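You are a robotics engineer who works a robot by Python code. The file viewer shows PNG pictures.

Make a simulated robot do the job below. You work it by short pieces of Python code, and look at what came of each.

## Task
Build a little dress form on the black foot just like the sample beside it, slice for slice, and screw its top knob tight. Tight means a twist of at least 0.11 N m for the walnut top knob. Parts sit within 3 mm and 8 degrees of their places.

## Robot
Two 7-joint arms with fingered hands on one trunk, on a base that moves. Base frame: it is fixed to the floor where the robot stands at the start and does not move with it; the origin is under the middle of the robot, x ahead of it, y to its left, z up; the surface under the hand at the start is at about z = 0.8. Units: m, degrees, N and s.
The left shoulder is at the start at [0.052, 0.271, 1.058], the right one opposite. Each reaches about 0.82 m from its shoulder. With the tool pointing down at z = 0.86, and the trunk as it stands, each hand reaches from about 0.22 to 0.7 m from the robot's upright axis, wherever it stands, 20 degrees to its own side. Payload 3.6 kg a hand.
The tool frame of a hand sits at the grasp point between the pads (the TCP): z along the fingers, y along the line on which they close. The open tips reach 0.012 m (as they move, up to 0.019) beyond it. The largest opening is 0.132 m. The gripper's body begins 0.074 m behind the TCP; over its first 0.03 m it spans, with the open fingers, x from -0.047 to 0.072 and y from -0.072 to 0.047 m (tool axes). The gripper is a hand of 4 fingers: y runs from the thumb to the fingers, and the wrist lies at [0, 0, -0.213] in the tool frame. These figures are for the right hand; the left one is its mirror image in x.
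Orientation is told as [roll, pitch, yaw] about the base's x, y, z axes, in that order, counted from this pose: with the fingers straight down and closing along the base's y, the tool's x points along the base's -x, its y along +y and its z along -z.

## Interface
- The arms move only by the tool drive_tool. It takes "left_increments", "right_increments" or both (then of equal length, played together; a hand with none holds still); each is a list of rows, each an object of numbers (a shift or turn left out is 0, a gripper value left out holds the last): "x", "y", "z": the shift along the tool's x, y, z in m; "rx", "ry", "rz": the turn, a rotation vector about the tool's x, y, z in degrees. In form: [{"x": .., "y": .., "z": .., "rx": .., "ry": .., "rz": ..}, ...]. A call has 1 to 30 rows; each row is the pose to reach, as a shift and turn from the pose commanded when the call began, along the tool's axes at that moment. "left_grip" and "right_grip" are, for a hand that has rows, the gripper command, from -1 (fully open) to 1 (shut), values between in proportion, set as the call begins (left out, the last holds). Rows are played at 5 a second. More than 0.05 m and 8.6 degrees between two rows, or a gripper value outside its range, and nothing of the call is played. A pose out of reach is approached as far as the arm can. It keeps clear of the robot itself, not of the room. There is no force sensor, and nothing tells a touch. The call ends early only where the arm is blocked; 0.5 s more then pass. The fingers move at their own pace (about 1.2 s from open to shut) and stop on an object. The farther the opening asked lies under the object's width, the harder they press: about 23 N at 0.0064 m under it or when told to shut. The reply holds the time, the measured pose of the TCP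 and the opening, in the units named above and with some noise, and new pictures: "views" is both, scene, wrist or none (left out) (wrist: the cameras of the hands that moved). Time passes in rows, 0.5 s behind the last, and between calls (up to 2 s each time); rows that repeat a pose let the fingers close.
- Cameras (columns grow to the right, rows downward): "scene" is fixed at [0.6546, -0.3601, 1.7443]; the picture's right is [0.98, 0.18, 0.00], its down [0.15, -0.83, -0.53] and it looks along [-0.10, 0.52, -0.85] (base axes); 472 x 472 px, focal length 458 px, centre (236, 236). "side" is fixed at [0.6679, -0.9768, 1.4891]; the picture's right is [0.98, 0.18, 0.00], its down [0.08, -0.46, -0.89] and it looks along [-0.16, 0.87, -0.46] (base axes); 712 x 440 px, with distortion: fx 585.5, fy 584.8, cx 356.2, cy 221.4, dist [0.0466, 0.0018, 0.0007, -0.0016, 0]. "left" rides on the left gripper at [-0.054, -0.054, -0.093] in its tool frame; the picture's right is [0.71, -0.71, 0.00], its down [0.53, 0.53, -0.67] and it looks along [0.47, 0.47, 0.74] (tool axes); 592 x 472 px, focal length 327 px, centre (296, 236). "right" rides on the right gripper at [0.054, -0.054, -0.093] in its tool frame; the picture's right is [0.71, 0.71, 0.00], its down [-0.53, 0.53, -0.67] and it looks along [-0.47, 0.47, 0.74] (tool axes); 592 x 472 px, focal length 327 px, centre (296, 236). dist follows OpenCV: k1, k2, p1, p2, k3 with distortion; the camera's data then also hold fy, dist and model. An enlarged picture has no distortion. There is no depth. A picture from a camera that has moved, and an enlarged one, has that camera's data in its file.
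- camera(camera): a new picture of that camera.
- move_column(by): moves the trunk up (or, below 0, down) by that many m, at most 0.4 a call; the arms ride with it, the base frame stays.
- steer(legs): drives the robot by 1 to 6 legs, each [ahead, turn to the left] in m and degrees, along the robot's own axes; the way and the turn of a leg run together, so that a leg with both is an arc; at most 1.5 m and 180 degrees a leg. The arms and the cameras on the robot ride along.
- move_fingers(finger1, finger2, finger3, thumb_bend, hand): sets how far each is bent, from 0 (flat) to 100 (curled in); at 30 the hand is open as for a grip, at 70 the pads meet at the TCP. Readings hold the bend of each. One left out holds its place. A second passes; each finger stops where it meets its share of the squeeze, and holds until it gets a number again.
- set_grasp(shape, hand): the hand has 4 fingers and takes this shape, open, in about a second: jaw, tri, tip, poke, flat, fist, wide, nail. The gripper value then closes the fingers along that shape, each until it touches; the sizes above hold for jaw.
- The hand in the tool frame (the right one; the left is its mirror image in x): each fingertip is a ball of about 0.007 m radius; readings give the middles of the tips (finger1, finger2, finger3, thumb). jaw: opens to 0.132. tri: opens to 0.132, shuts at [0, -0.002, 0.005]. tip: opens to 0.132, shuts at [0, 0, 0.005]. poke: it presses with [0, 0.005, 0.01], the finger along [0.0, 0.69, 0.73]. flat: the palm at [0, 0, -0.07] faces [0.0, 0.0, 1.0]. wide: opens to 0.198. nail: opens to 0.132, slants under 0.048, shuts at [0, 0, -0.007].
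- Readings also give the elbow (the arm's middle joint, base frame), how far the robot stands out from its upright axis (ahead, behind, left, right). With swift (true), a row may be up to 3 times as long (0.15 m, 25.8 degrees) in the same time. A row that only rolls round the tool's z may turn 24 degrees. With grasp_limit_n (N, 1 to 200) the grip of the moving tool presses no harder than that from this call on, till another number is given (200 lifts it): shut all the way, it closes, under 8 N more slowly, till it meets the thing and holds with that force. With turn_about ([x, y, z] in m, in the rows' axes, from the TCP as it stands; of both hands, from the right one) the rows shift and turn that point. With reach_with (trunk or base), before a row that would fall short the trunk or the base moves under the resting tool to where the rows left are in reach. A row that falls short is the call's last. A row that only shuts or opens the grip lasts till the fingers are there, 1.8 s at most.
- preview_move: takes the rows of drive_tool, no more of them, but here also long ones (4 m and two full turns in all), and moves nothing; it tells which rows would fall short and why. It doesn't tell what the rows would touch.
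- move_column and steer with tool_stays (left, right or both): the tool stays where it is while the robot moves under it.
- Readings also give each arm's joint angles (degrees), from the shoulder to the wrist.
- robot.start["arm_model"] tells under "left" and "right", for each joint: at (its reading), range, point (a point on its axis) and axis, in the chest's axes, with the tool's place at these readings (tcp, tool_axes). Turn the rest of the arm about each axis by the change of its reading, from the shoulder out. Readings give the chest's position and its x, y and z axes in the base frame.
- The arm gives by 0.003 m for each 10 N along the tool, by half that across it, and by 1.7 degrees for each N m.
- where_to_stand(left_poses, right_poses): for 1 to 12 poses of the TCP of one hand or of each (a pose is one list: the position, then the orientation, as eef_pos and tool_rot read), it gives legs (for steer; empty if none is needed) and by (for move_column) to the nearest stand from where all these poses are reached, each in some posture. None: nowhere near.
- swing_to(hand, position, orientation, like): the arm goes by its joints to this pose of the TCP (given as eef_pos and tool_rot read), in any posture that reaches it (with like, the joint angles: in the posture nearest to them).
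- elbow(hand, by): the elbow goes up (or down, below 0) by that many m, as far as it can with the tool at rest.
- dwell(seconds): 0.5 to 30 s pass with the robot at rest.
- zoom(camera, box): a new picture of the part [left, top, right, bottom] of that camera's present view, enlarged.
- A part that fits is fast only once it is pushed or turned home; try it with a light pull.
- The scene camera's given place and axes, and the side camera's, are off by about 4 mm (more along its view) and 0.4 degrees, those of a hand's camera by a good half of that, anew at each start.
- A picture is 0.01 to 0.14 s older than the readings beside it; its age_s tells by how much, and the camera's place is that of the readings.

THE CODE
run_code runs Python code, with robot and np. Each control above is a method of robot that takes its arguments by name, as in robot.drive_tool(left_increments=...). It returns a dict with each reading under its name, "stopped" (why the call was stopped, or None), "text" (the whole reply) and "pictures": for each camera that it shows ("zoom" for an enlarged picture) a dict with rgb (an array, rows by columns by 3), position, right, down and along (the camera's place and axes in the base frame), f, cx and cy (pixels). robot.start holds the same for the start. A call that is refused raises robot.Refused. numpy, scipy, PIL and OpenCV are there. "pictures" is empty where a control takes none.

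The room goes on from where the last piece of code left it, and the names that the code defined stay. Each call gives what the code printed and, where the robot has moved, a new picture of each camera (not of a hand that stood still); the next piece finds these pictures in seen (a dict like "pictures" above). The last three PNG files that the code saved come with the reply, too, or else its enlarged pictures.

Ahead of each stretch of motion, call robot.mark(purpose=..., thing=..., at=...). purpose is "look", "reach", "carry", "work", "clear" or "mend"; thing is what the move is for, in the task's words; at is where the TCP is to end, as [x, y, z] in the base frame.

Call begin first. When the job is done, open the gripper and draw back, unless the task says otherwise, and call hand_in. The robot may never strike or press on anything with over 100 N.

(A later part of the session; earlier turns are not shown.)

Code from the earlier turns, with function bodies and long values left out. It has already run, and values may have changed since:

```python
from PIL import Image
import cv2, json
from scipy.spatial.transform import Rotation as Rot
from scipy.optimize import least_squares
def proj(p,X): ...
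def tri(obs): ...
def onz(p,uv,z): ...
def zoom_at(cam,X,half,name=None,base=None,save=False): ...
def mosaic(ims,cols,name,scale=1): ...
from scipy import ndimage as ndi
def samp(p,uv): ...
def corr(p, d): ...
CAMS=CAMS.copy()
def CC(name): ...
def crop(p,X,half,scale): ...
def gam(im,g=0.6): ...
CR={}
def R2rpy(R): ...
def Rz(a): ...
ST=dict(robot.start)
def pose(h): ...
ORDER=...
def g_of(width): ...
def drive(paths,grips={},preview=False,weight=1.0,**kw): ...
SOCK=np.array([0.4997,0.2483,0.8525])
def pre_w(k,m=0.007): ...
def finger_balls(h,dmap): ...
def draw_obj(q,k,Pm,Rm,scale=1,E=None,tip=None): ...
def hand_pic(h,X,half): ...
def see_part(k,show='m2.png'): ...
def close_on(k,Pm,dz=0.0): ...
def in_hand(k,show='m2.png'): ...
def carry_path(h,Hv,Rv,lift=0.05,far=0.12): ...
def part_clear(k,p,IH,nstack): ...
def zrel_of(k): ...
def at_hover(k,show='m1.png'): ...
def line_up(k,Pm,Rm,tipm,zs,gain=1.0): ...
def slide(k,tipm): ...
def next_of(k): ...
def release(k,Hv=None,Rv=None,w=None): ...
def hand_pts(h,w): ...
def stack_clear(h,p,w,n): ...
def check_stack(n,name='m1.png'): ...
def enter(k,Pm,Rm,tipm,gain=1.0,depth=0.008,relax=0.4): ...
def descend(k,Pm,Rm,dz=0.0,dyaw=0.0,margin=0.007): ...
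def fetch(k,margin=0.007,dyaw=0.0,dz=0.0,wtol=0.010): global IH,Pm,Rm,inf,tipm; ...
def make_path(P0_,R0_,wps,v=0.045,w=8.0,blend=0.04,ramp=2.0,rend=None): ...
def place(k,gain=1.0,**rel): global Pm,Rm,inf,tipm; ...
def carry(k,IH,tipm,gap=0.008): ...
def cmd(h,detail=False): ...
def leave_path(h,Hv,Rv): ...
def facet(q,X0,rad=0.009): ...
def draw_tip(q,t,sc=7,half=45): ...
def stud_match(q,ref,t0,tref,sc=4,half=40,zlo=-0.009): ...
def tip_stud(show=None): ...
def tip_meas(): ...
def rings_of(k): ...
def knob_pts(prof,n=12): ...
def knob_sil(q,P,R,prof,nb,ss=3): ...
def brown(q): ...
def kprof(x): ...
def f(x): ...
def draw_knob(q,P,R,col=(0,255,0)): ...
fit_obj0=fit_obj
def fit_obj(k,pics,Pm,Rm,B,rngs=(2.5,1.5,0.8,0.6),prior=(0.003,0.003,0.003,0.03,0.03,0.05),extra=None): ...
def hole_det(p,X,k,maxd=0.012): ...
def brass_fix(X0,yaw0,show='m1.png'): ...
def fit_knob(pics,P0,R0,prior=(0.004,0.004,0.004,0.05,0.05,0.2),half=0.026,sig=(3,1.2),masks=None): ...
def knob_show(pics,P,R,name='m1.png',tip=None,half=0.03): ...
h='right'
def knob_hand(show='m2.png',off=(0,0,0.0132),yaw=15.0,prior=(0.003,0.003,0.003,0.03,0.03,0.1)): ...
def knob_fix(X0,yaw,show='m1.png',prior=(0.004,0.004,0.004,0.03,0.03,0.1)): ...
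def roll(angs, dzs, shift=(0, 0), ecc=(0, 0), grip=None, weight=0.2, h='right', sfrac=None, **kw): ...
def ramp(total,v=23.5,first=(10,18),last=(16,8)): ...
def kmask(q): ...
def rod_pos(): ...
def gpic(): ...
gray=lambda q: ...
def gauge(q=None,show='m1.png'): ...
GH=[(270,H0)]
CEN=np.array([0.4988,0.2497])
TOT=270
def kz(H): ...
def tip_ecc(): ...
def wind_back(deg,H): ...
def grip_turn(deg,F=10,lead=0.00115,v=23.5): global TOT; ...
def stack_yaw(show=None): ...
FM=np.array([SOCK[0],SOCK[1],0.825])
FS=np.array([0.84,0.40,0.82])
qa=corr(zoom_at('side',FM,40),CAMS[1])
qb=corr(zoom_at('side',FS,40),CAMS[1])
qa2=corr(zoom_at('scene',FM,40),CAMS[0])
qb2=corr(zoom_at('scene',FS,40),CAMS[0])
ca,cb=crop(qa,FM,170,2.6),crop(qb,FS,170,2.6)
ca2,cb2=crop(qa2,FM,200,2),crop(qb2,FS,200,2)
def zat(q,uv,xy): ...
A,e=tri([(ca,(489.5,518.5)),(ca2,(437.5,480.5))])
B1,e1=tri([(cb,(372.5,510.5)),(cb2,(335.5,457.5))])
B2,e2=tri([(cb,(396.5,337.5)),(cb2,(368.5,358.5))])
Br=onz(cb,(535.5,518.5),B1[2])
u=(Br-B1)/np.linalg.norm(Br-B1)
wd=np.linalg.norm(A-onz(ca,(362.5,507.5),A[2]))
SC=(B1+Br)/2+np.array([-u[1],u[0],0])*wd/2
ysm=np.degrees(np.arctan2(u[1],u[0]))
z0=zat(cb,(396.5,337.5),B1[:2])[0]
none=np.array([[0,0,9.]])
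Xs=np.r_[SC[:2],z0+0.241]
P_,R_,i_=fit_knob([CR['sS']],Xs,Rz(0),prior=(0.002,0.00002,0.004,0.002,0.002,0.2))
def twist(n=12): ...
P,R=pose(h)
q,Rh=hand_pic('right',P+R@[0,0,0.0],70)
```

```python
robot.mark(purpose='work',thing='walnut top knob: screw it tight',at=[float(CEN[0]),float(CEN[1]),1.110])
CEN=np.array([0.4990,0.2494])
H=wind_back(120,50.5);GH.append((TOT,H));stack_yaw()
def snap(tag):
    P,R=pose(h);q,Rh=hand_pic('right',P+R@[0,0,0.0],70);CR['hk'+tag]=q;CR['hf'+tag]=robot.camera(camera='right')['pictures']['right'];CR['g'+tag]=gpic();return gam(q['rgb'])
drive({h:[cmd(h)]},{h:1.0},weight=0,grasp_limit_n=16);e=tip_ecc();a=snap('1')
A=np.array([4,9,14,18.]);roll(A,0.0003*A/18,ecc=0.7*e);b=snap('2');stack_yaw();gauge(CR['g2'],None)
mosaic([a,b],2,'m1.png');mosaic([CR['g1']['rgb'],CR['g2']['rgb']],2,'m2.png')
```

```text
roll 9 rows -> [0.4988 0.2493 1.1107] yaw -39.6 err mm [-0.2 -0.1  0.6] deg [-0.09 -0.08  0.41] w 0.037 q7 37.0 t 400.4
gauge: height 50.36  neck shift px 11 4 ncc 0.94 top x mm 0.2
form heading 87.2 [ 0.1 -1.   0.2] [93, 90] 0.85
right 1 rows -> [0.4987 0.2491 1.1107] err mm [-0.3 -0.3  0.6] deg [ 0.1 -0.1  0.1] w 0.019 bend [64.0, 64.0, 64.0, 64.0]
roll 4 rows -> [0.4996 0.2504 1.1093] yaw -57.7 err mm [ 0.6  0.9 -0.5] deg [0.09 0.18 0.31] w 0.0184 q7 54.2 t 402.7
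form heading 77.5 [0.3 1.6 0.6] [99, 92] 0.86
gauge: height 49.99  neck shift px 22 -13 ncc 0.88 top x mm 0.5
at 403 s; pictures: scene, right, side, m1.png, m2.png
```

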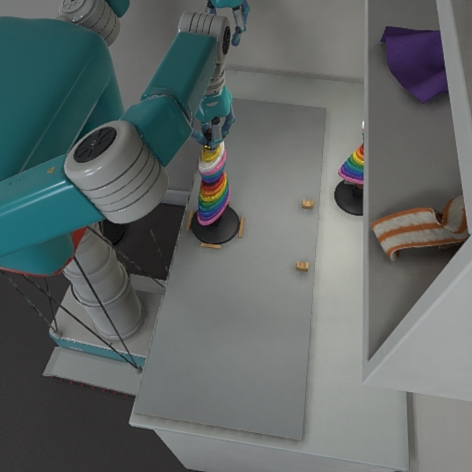

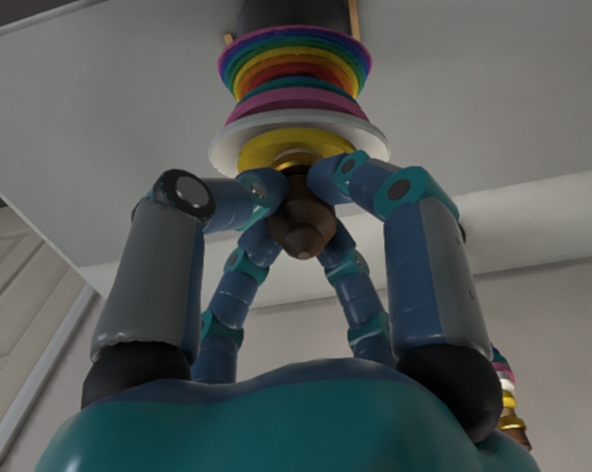

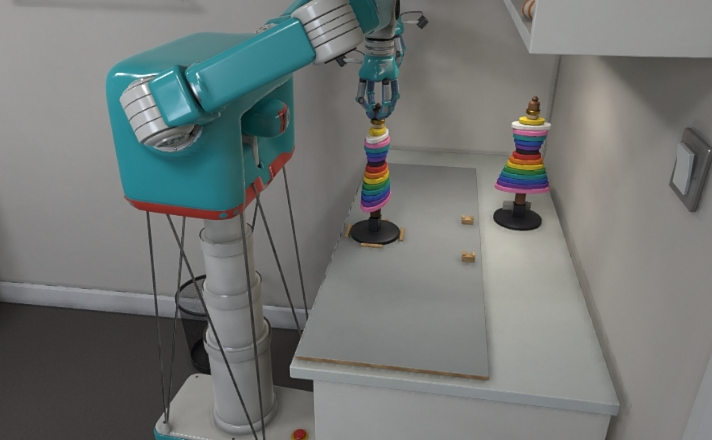

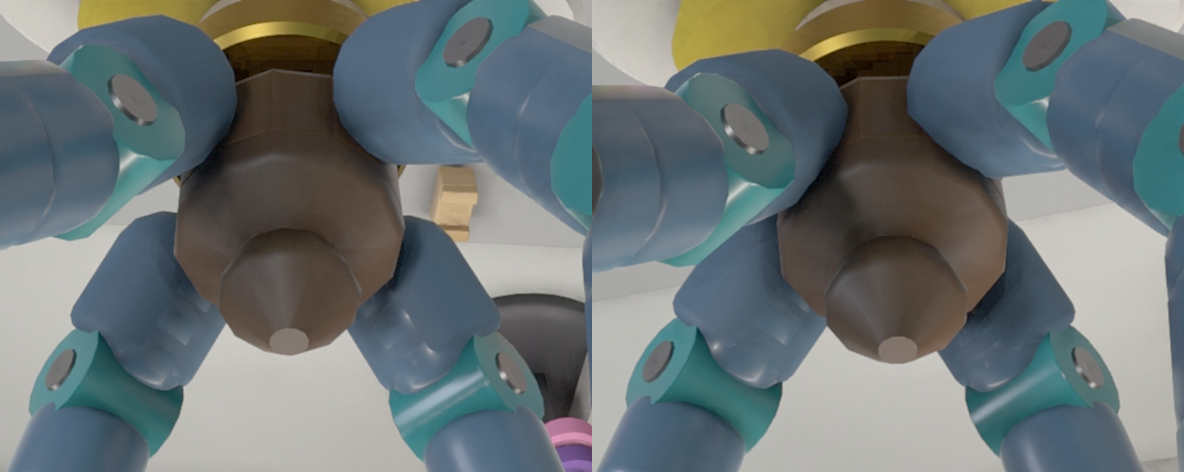

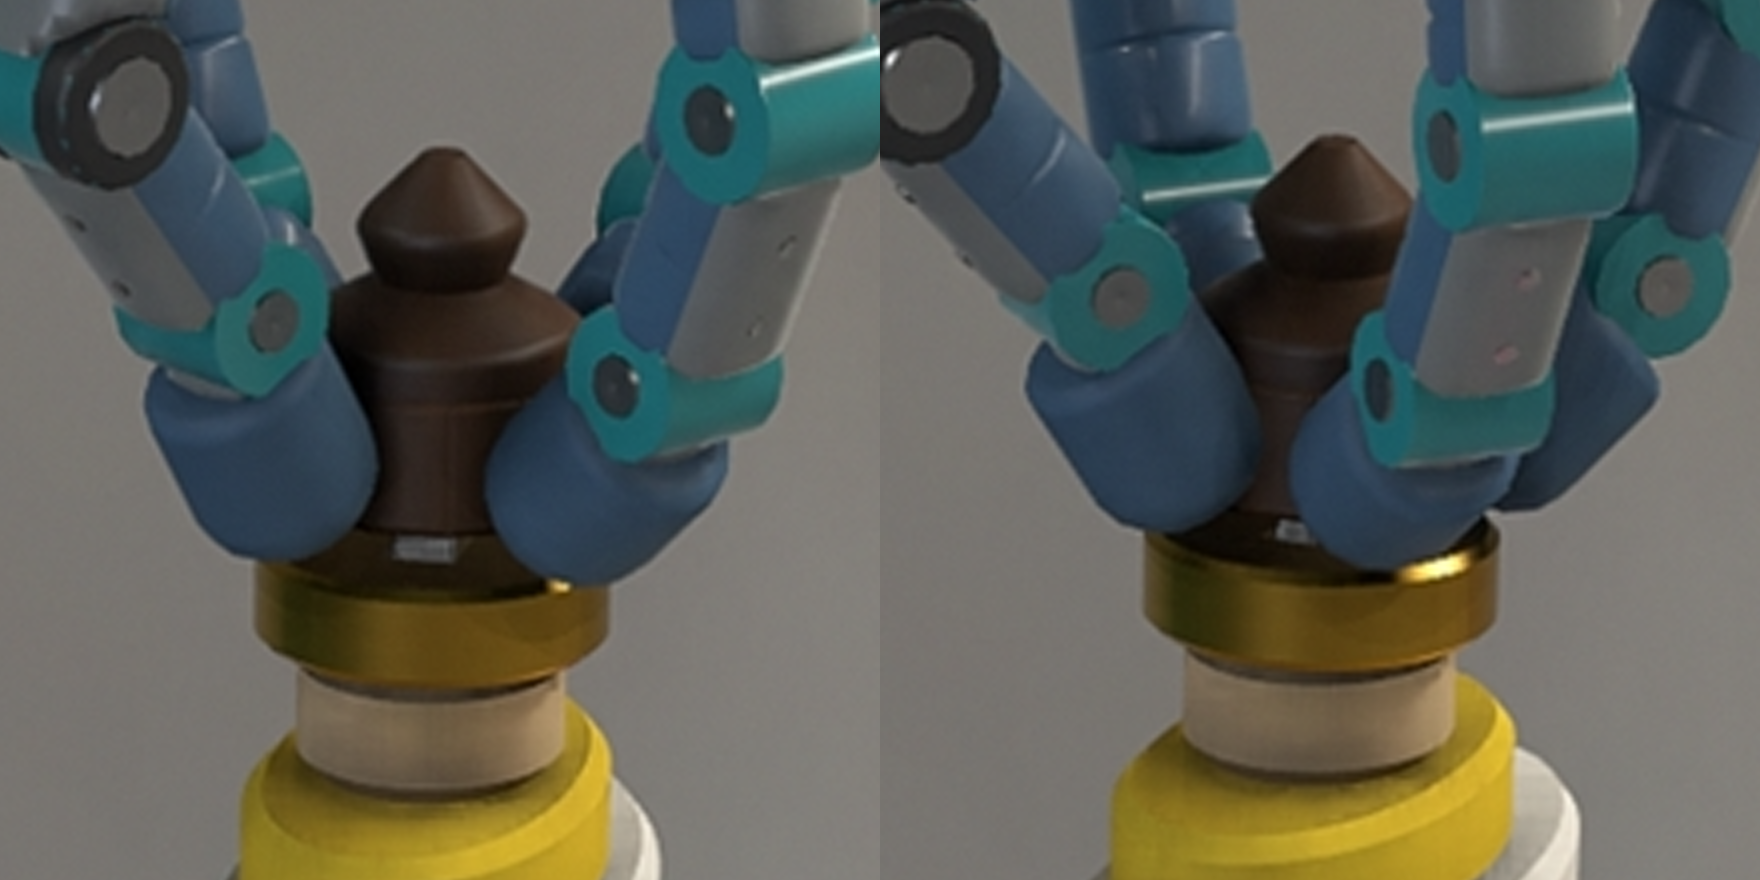

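```python
def foot_pics(name='m1.png'):
    a=crop(corr(zoom_at('side',FM,40),CAMS[1]),FM,170,2.6);b=crop(corr(zoom_at('scene',FM,40),CAMS[0]),FM,200,2.2)
    mosaic([gam(a['rgb']),gam(b['rgb'])],2,name);return a,b
fa,fb=foot_pics()
print(ST['right_fingertips'])
```

```text
[[0.0157, -0.0003, 0.0047], [0.0001, 0.016, 0.0049], [-0.0122, -0.0003, 0.0044], [0.0004, -0.0119, 0.0041]]
at 403 s; pictures: m1.png
```

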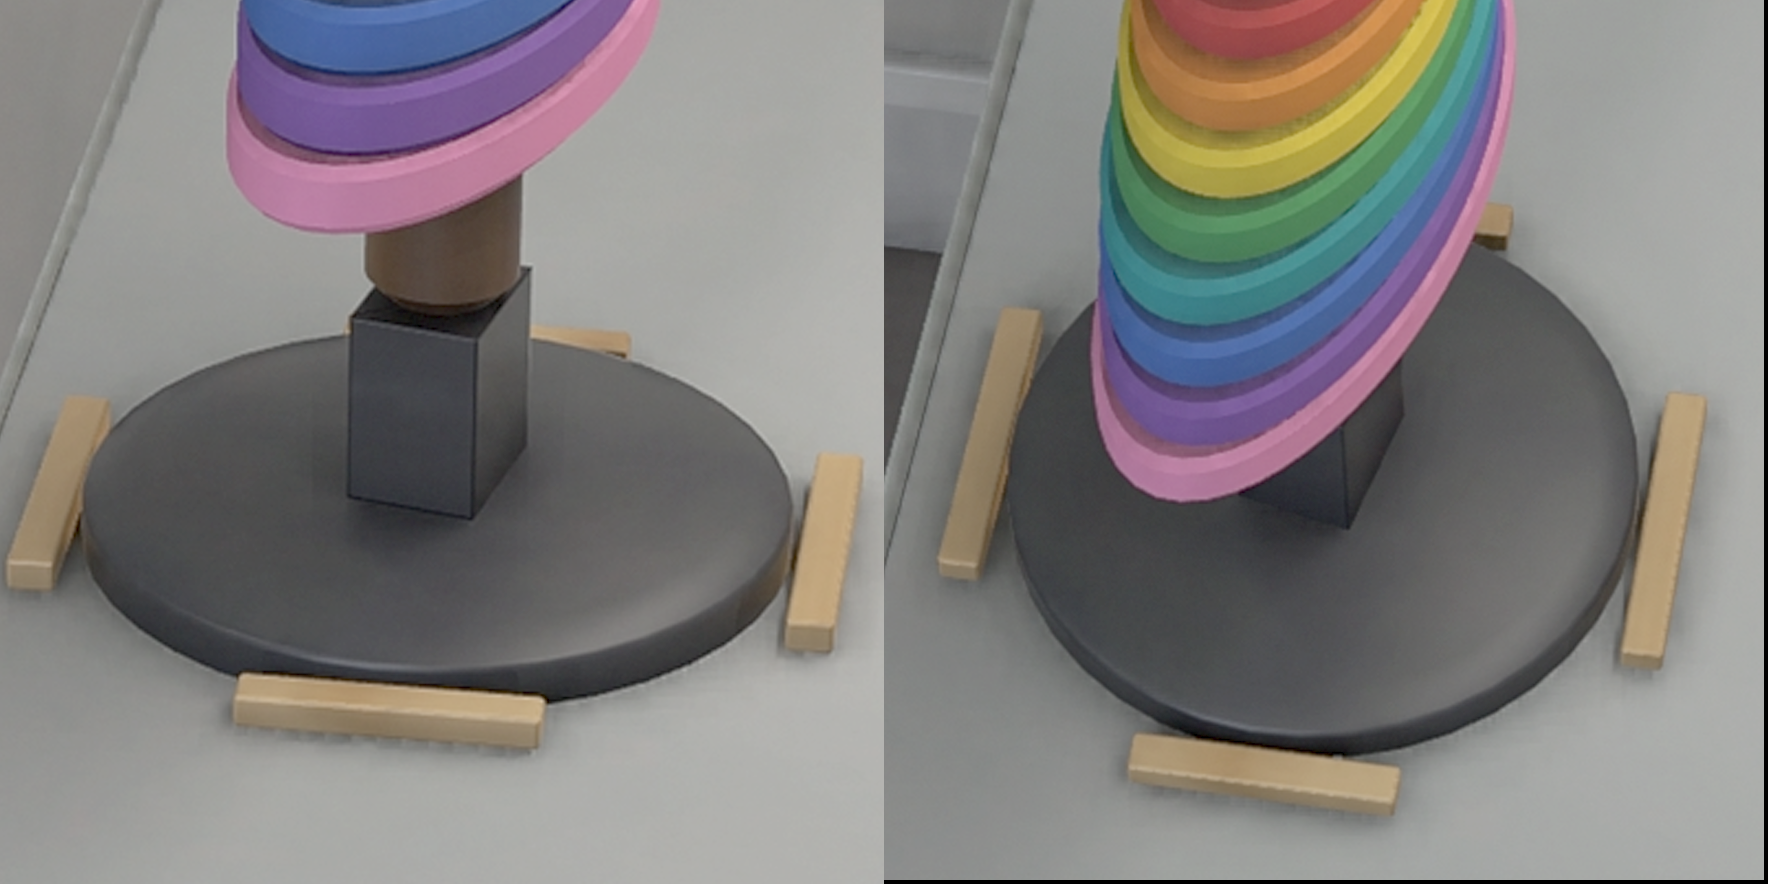

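```python
def hand_shot(n=3):
    ps=[robot.camera(camera='right')['pictures']['right'] for i in range(n)];q=dict(ps[0]);q['rgb']=np.mean([p['rgb'] for p in ps],0);return q
def cam_rot(qa,qb,show=None):
    g=lambda q:ndi.gaussian_filter(np.log(q['rgb'].mean(2)+8),1.2)-ndi.gaussian_filter(np.log(q['rgb'].mean(2)+8),8)
    A,B=g(qa),g(qb);m=np.ones(A.shape,np.uint8)
    cv2.fillPoly(m,[np.array([[190,0],[405,0],[420,125],[500,160],[530,472],[55,472],[70,170],[180,125]])],0);m[400:]=0;m[:10]=0;m[:,:10]=0;m[:,-10:]=0
    gr=np.hypot(*np.gradient(A));v,u=np.nonzero((m>0)&(gr>np.percentile(gr[m>0],75)))
    Rc=np.array([qa['right'],qa['down'],qa['along']]).T;d=np.c_[(u+.5-qa['cx'])/qa['f'],(v+.5-qa['cy'])/qa['f'],np.ones(len(u))]@Rc.T
    def f(x):
        e=d@Rot.from_rotvec(x,degrees=True).as_matrix()@Rc;return ndi.map_coordinates(B,[e[:,1]/e[:,2]*qa['f']+qa['cy']-.5,e[:,0]/e[:,2]*qa['f']+qa['cx']-.5],order=1,mode='nearest')-A[v,u]
    o=least_squares(f,np.zeros(3),diff_step=None,loss='soft_l1',f_scale=0.01,jac=lambda x:np.array([(f(x+0.02*e)-f(x-0.02*e))/0.04 for e in np.eye(3)]).T)
    print('hand turned (base x,y,z) deg',o.x.round(3),'rms',f(o.x).std().round(4),'was',f(np.zeros(3)).std().round(4));return o.x
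qL=hand_shot()
robot.mark(purpose='mend',thing='walnut top knob: regrip, foot had turned with it',at=[float(CEN[0]),float(CEN[1]),1.110])
drive({h:[cmd(h)]},{h:g_of(0.038)},weight=0.3)
qU=hand_shot();cam_rot(qL,qU);gauge(show=None);stack_yaw();fa,fb=foot_pics();a=snap('3');Image.fromarray(a).save('m2.png')
```

```text
right 1 rows -> [0.5    0.2508 1.1094] err mm [ 1.   1.3 -0.4] deg [0.  0.1 0.1] w 0.0381 bend [58.0, 58.0, 59.0, 58.0]
hand turned (base x,y,z) deg [ 0.01  -0.038 -0.179] rms 0.0067 was 0.0257
gauge: height 50.36  neck shift px 7 -1 ncc 0.85 top x mm -0.2
form heading 77.3 [-0.5  0.1  0.2] [98, 91] 0.9
at 404 s; pictures: scene, right, side, m1.png, m2.png
```

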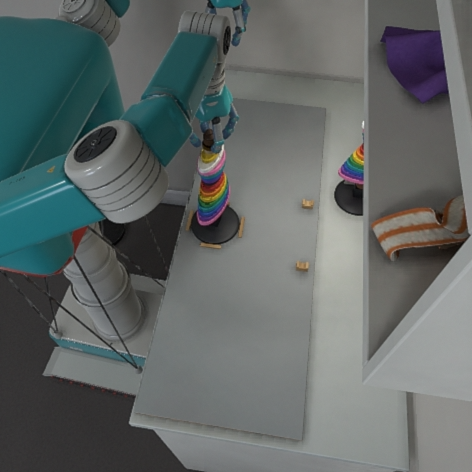

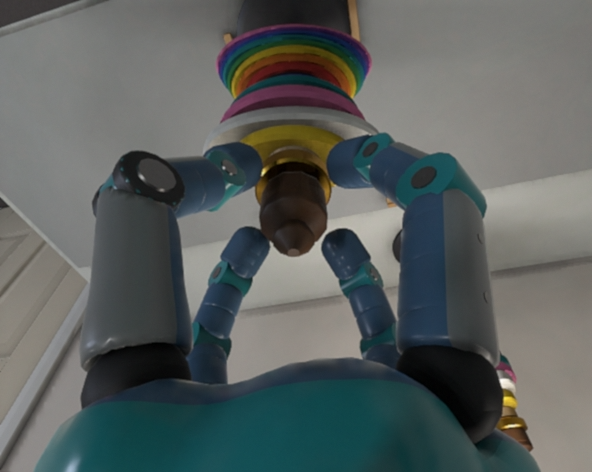

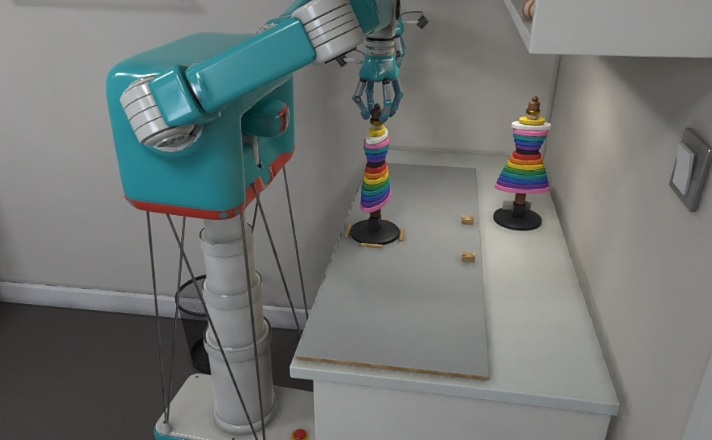

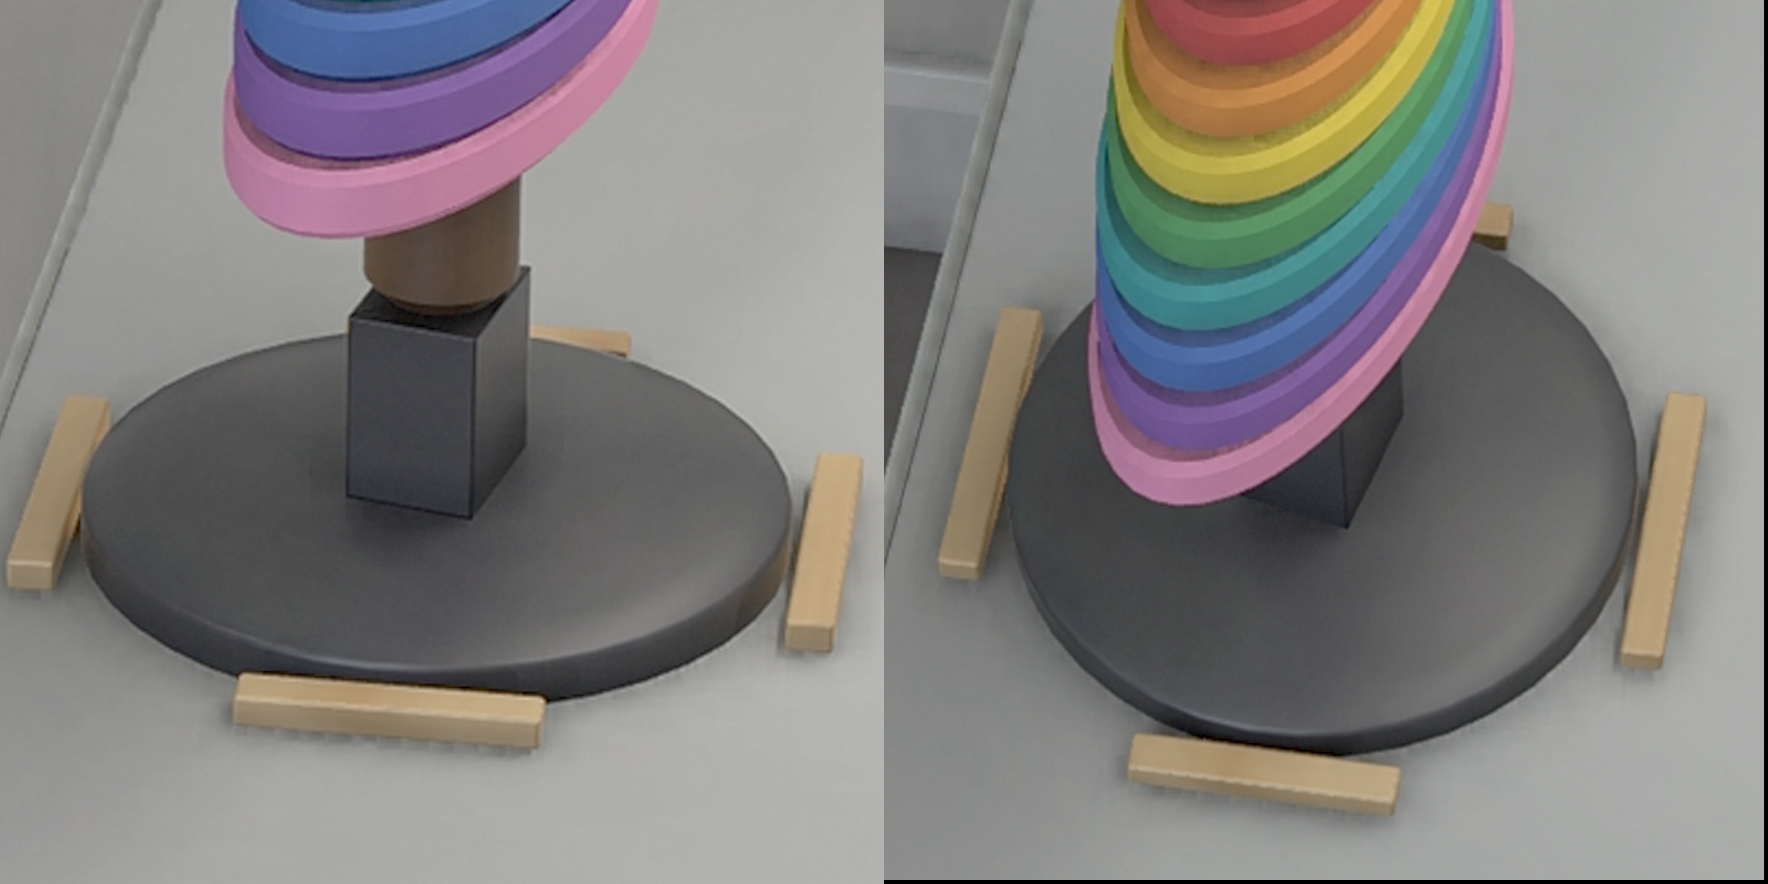

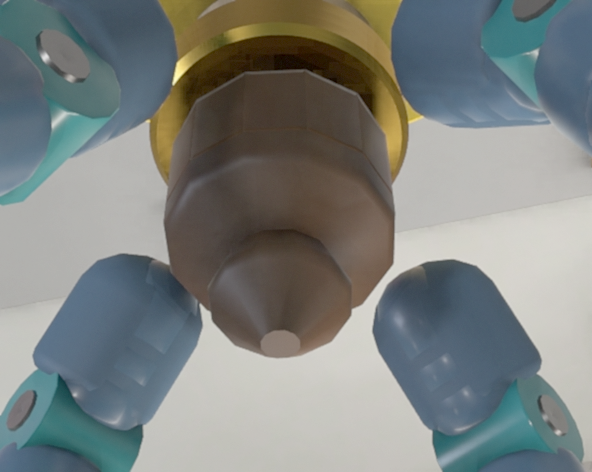

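```python
robot.mark(purpose='work',thing='walnut top knob: screw it tight',at=[float(CEN[0]),float(CEN[1]),1.106])
roll(np.array([-9,-15.]),np.array([-0.0005,-0.0008]),shift=(-0.0004,-0.0012),sfrac=[0.6,1],weight=0.3)
drive({h:[cmd(h)]},{h:1.0},weight=0,grasp_limit_n=20);e=tip_ecc();print('ecc',e*1000,ST['right_fingertips']);a=snap('4');z_0=pose(h)[0][2]
roll(np.array([0,0,3,7,11,15,18.]),np.array([0.002,0.004,0.005,0.005,0.005,0.005,0.005]),ecc=0.5*e)
print('hand sank',(z_0-pose(h)[0][2])*1000,ST['right_fingertips']);b=snap('5');stack_yaw();gauge(CR['g5'],None);qL=hand_shot()
mosaic([a,b],2,'m1.png');mosaic([CR['g4']['rgb'],CR['g5']['rgb']],2,'m2.png')
```

```text
roll 2 rows -> [0.4986 0.2482 1.1086] yaw -42.9 err mm [ 0.  -0.1 -2. ] deg [ 0.19 -0.07  0.11] w 0.0381 q7 40.2 t 404.9
right 1 rows -> [0.4972 0.2496 1.1098] err mm [-1.4  1.3 -0.8] deg [ 0.2 -0.1  0.1] w 0.021 bend [65.0, 64.0, 65.0, 64.0]
ecc [0.05 1.3 ] [[0.0161, -0.0003, 0.0045], [-0.0001, 0.0172, 0.0052], [-0.016, 0.0003, 0.0053], [0.0002, -0.0146, 0.0034]]
roll 7 rows -> [0.499  0.2491 1.108 ] yaw -59.9 err mm [0.5 0.6 2.4] deg [ 0.4  -0.34  1.11] w 0.0211 q7 56.8 t 408.1
hand sank 1.7999999999998018 [[0.0161, -0.0003, 0.0045], [0.0004, 0.0171, 0.0034], [-0.016, 0.0003, 0.0053], [0.0002, -0.0146, 0.0034]]
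form heading 65.7 [ 0.3 -1.2  0.8] [104, 97] 0.91
gauge: height 50.36  neck shift px 8 4 ncc 0.83 top x mm 0.4
at 408 s; pictures: scene, right, side, m1.png, m2.png
```

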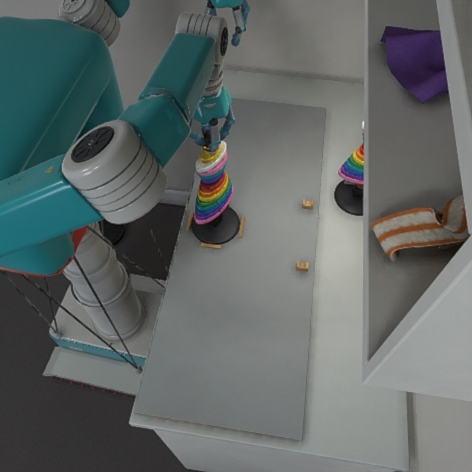

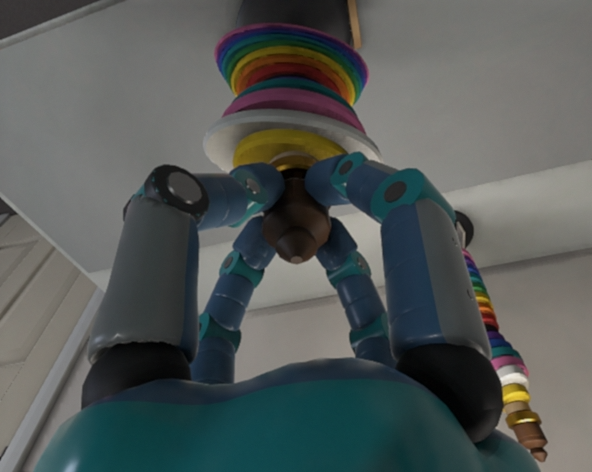

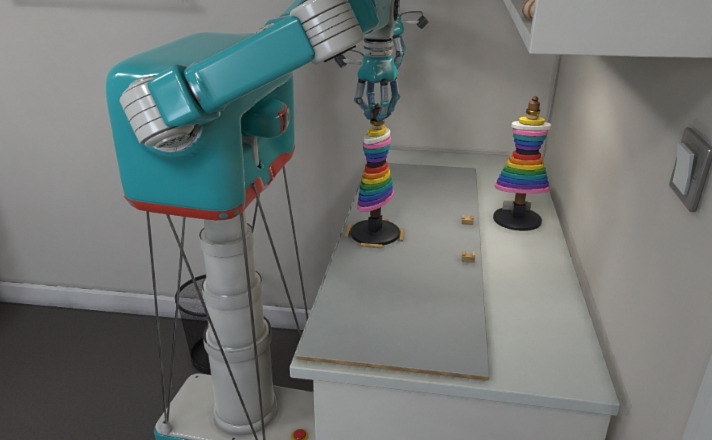

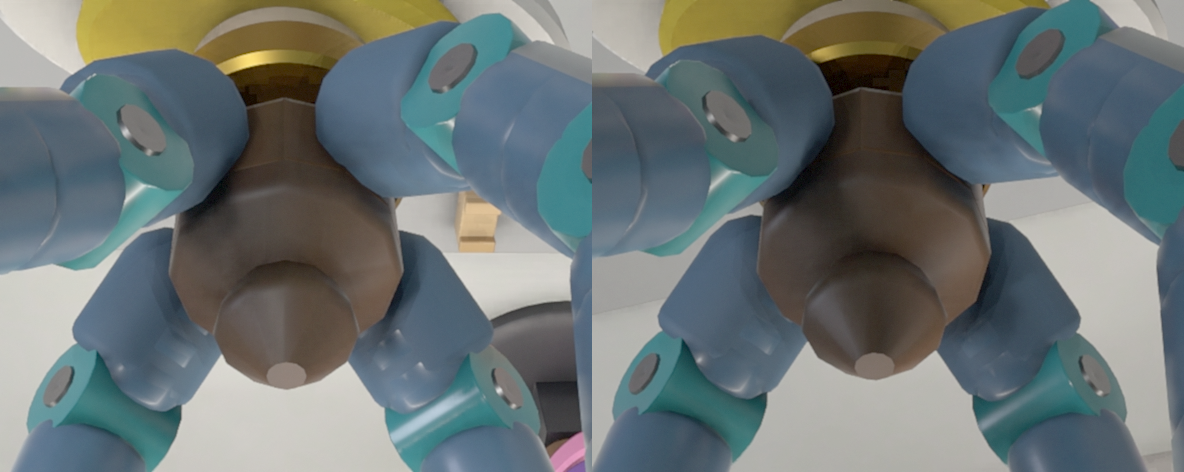

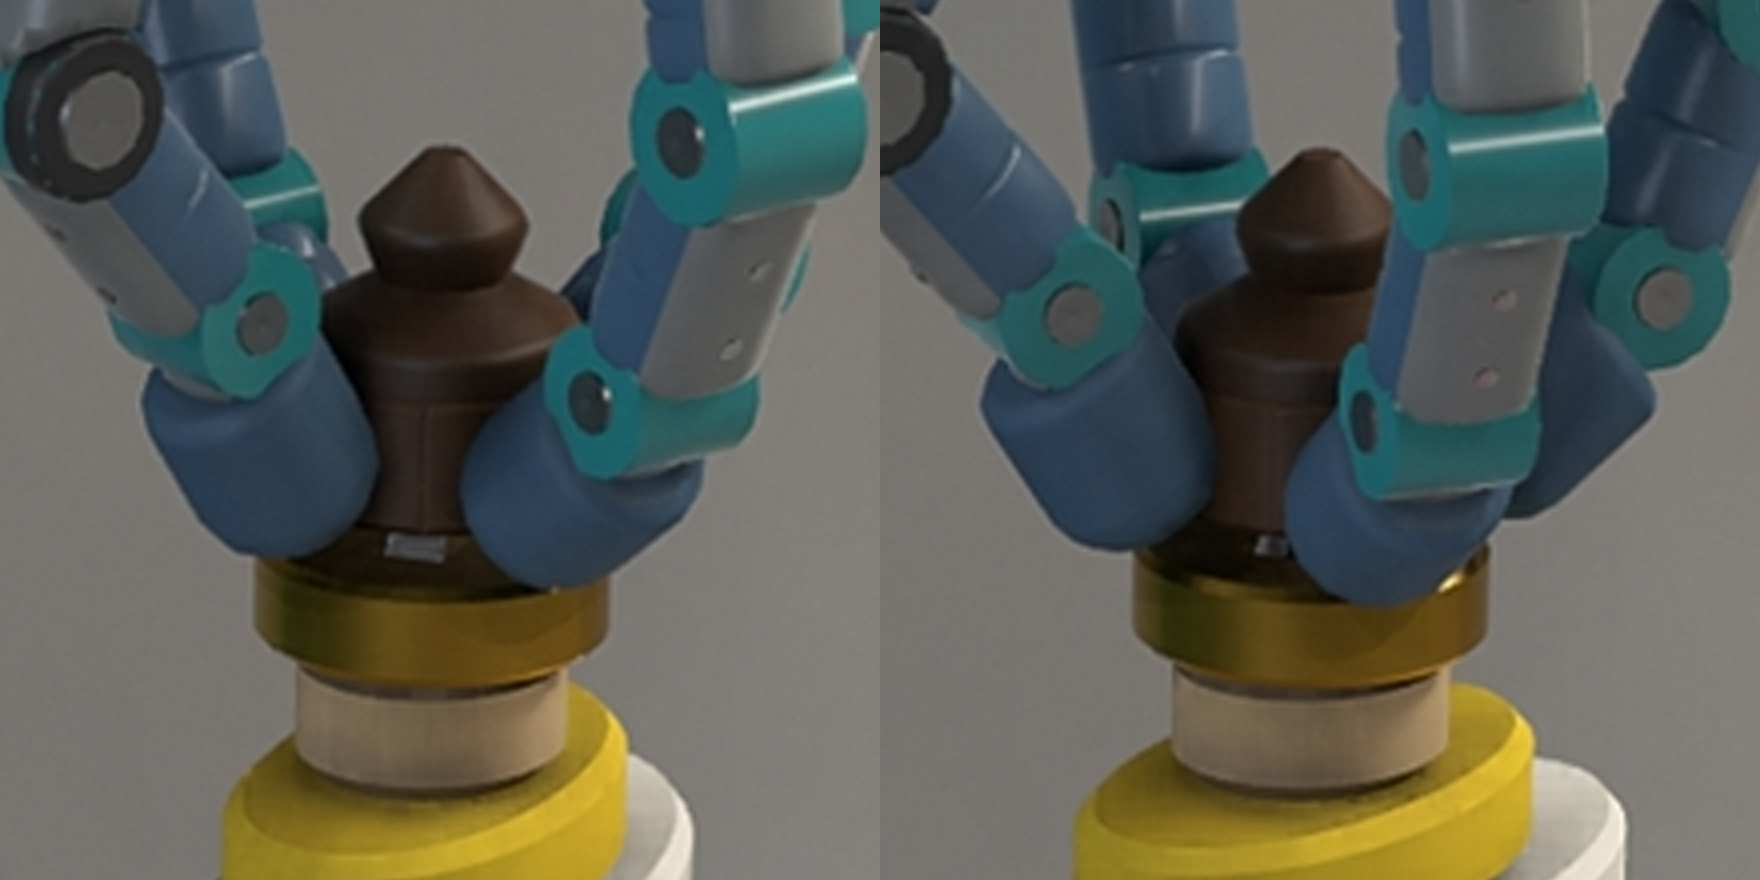

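```python
KT=np.array([0.4995,0.2490,1.1275]);ST_=np.r_[SC[:2],1.118]
s1=crop(corr(zoom_at('side',KT,30),CAMS[1]),KT-[0,0,0.02],125,3.5);c1=crop(corr(zoom_at('scene',KT,39),CAMS[0]),KT-[0,0,0.02],125,3.5);s2=crop(corr(zoom_at('side',ST_,30),CAMS[1]),ST_-[0,0,0.02],110,4)
def ladder(q,xy,z0,zs,r=0.02):
    im=gam(q['rgb']).copy()
    for z in zs:
        u,v=proj(q,np.r_[xy,z0+z/1000]);cv2.line(im,(int(u-7),int(round(v))),(int(u+7),int(round(v))),(0,255,0),1);cv2.putText(im,str(z),(int(u+10),int(v+4)),0,0.4,(0,255,0),1)
    return im
mosaic([ladder(s1,KT[:2],0.8530,range(230,280,2)),ladder(s2,SC[:2],0.8445,range(230,280,2))],2,'m1.png');Image.fromarray(gam(c1['rgb'])).save('m2.png')
```

```text
at 408 s; pictures: m1.png, m2.png
```

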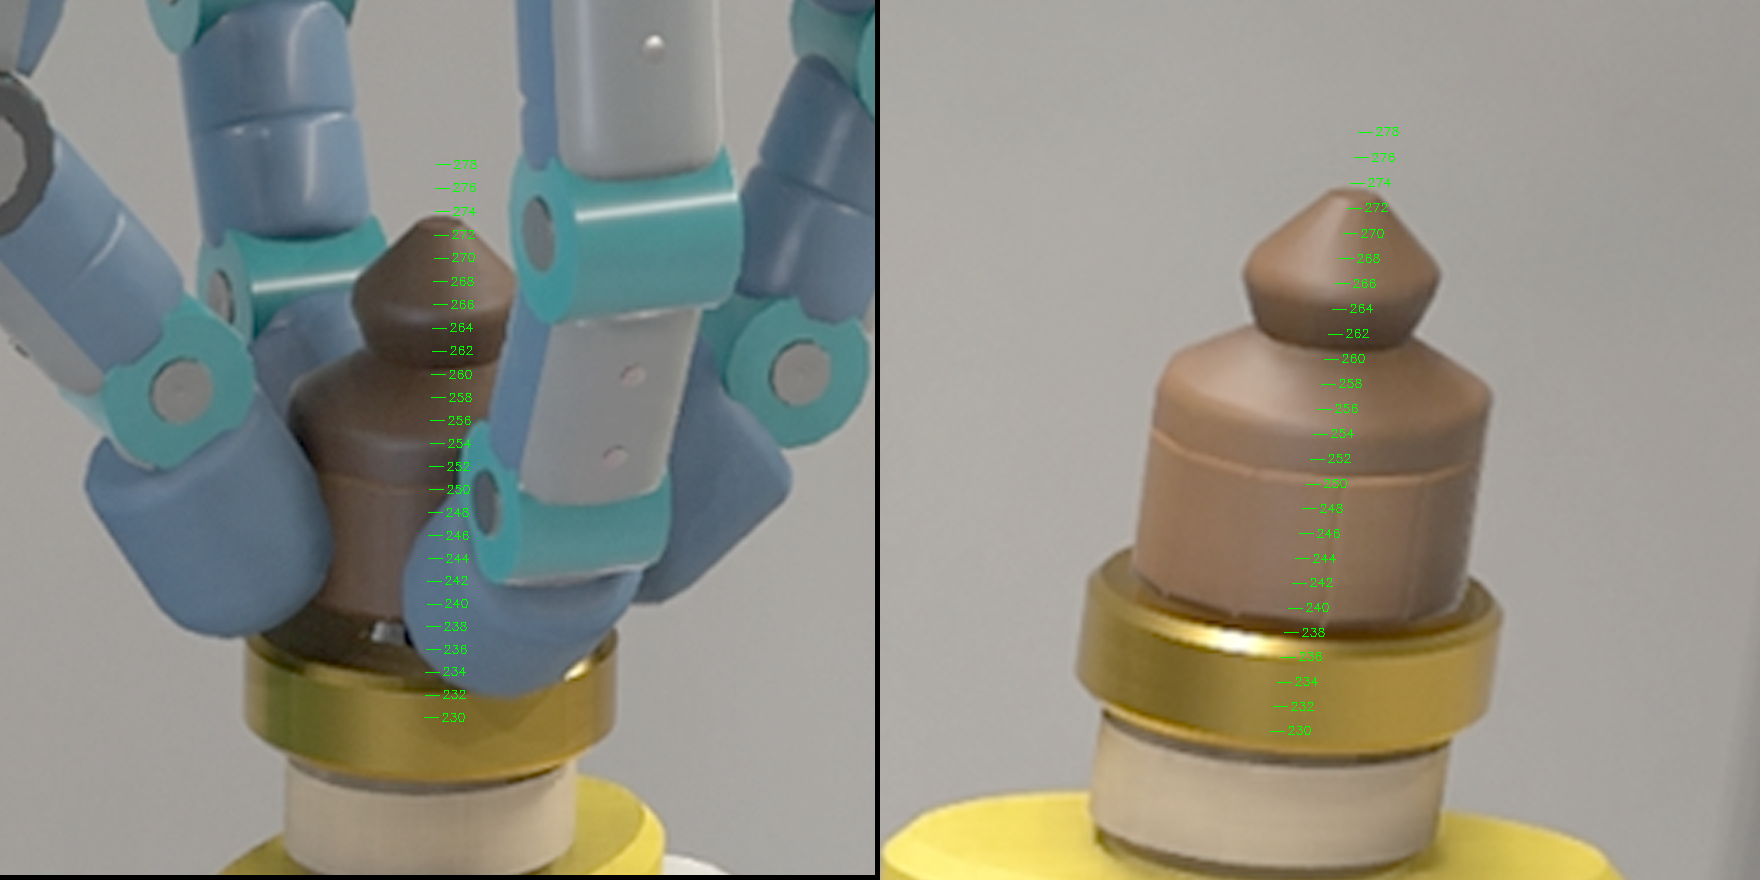

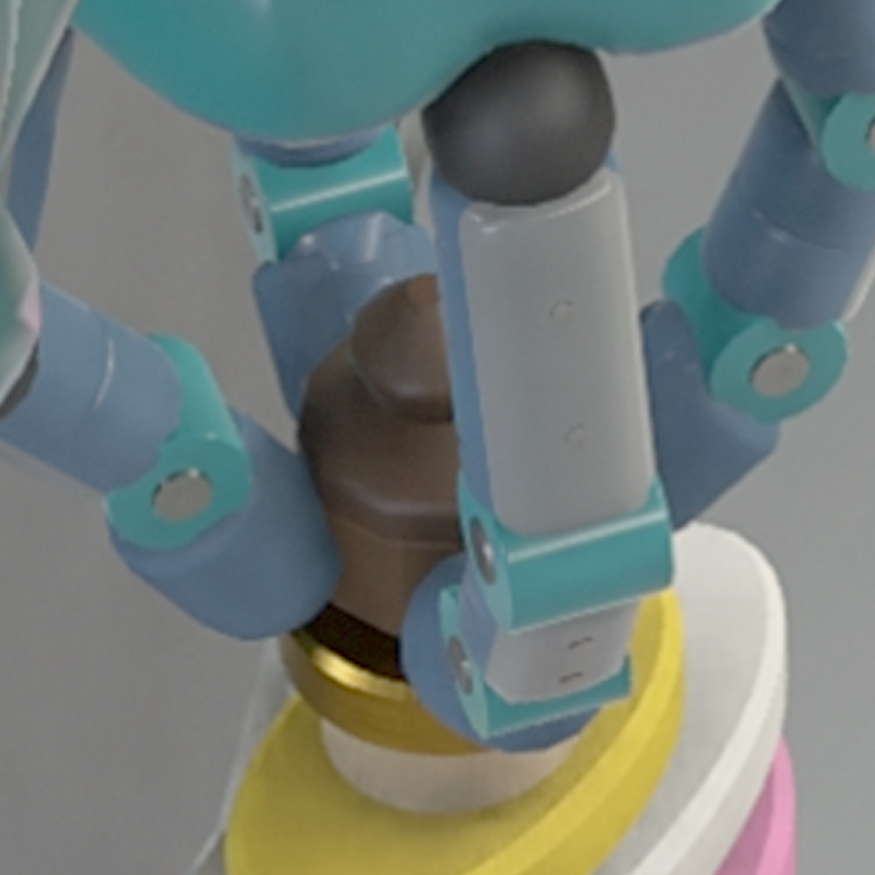

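```python
robot.mark(purpose='mend',thing='black foot: turn it back after it turned with the knob',at=[0.499,0.249,1.074])
P,R=cmd(h);drive({h:[(P+[0,0,0.003],R)]},{h:g_of(pre_w('yellow_S',0.007))},weight=0.3)
qU=hand_shot();x=cam_rot(qL,qU);print('twist N m',-x[2]/1.7)
gauge(show=None);stack_yaw('m2.png');fa,fb=foot_pics()
```

```text
right 1 rows -> [0.4984 0.2471 1.1091] err mm [-0.1 -1.4  0.5] deg [ 0.2 -0.2  0.5] w 0.0244 bend [63.0, 62.0, 63.0, 63.0]
hand turned (base x,y,z) deg [-0.072  0.08  -0.855] rms 0.0099 was 0.1108
twist N m 0.5028502631871836
gauge: height 50.36  neck shift px 12 4 ncc 0.81 top x mm 0.5
form heading 64.8 [ 0.8 -0.9  0.8] [104, 94] 0.88
at 409 s; pictures: scene, right, side, m2.png, m1.png
```

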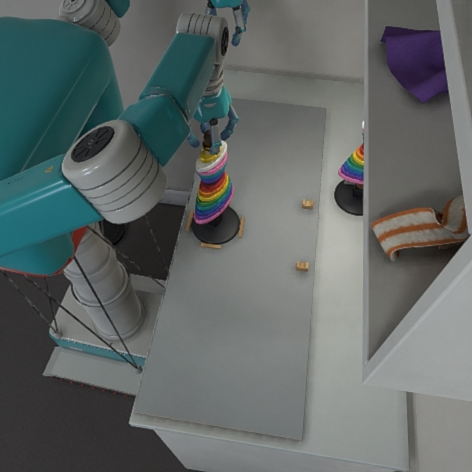

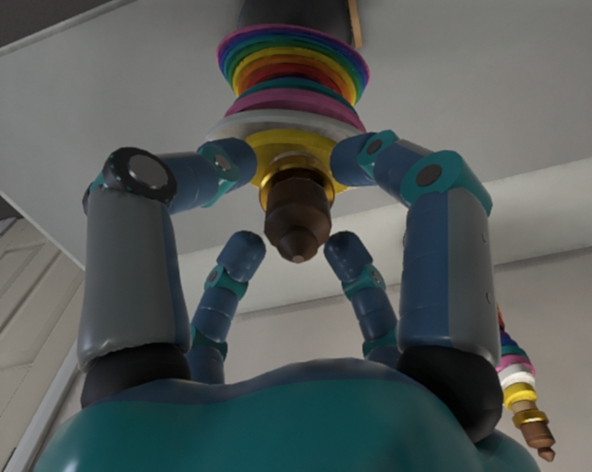

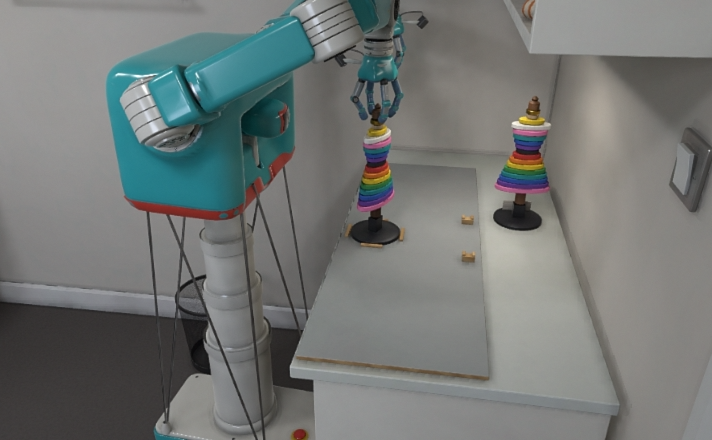

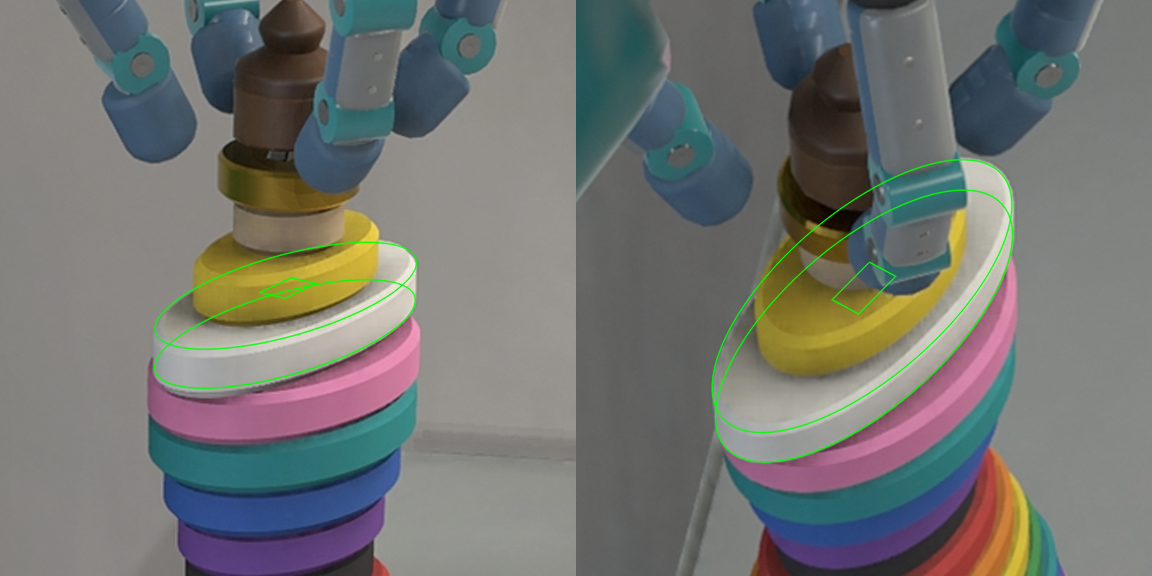

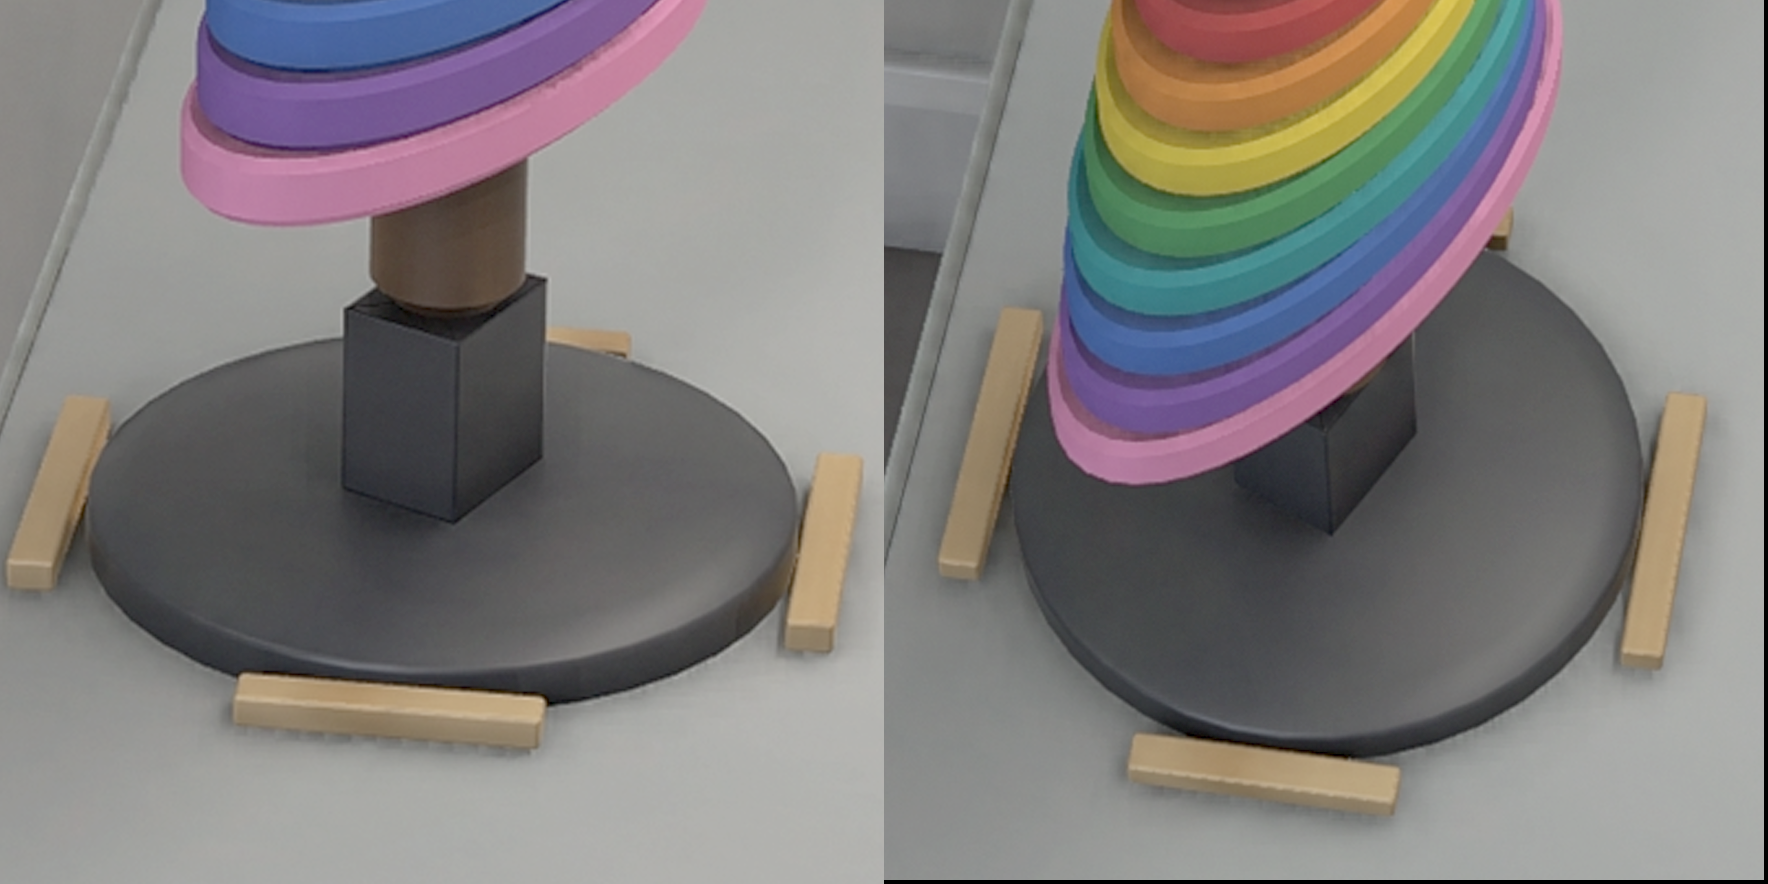

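```python
def foot_pose(q,L,F,Rr):
    a,b,c=[onz(q,np.array(p)+0.5,0.8192) for p in(L,F,Rr)];h1=np.degrees(np.arctan2(*(b-a)[1::-1]))+90;h2=np.degrees(np.arctan2(*(c-b)[1::-1]))
    print('foot heading %.1f %.1f'%(h1,h2),'centre',((a+c)/2).round(4),np.linalg.norm(b-a).round(4),np.linalg.norm(c-b).round(4));return (h1+h2)/2,(a+c)/2
fh,fc=foot_pose(fa,(343,488),(455,521),(542,457))
foot_pose(ca,(362,507),(489,518),(519,441))
print(onz(fb,(1331-884+.5,534.5),0.8192),onz(fb,(1417-884+.5,432.5),0.8192));d=onz(fb,(1417-884+.5,432.5),0.8192)-onz(fb,(1331-884+.5,534.5),0.8192);print(np.degrees(np.arctan2(d[1],d[0])))
Xy=np.array([0.5000,0.2483,1.0708]);zoom_at('side',Xy,36,'s_w');zoom_at('scene',Xy,39,'c_w')
Py,Ry,iy=fit_obj0('yellow_S',[CC('s_w'),CC('c_w')],Xy,Rz(65),finger_balls('right',np.zeros(3)),rngs=(2.0,1.2,0.7),prior=(0.002,0.002,0.002,0.005,0.005,0.1));yy=np.degrees(np.arctan2(Ry[1,0],Ry[0,0]));print(Py,yy,iy['inl'],iy['n'])
mosaic([draw_obj(crop(CC(n),Py,150,2),'yellow_S',Py,Ry) for n in('s_w','c_w')],2,'m1.png');print(cmd(h)[0],R2rpy(cmd(h)[1]))
```

```text
foot heading 68.4 65.9 centre [0.5    0.2482 0.8192] 0.0216 0.0272
foot heading 90.2 87.7 centre [0.4998 0.2477 0.8192] 0.0213 0.0277
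[0.5043 0.2315 0.8192] [0.5157 0.2569 0.8192]
65.80296702064084
[0.4996 0.2492 1.0704] 64.47468230840585 0.91 [115, 80]
[0.4985 0.2484 1.1087] [  0.0136   0.0258 -60.9967]
at 409 s; pictures: m1.png
```

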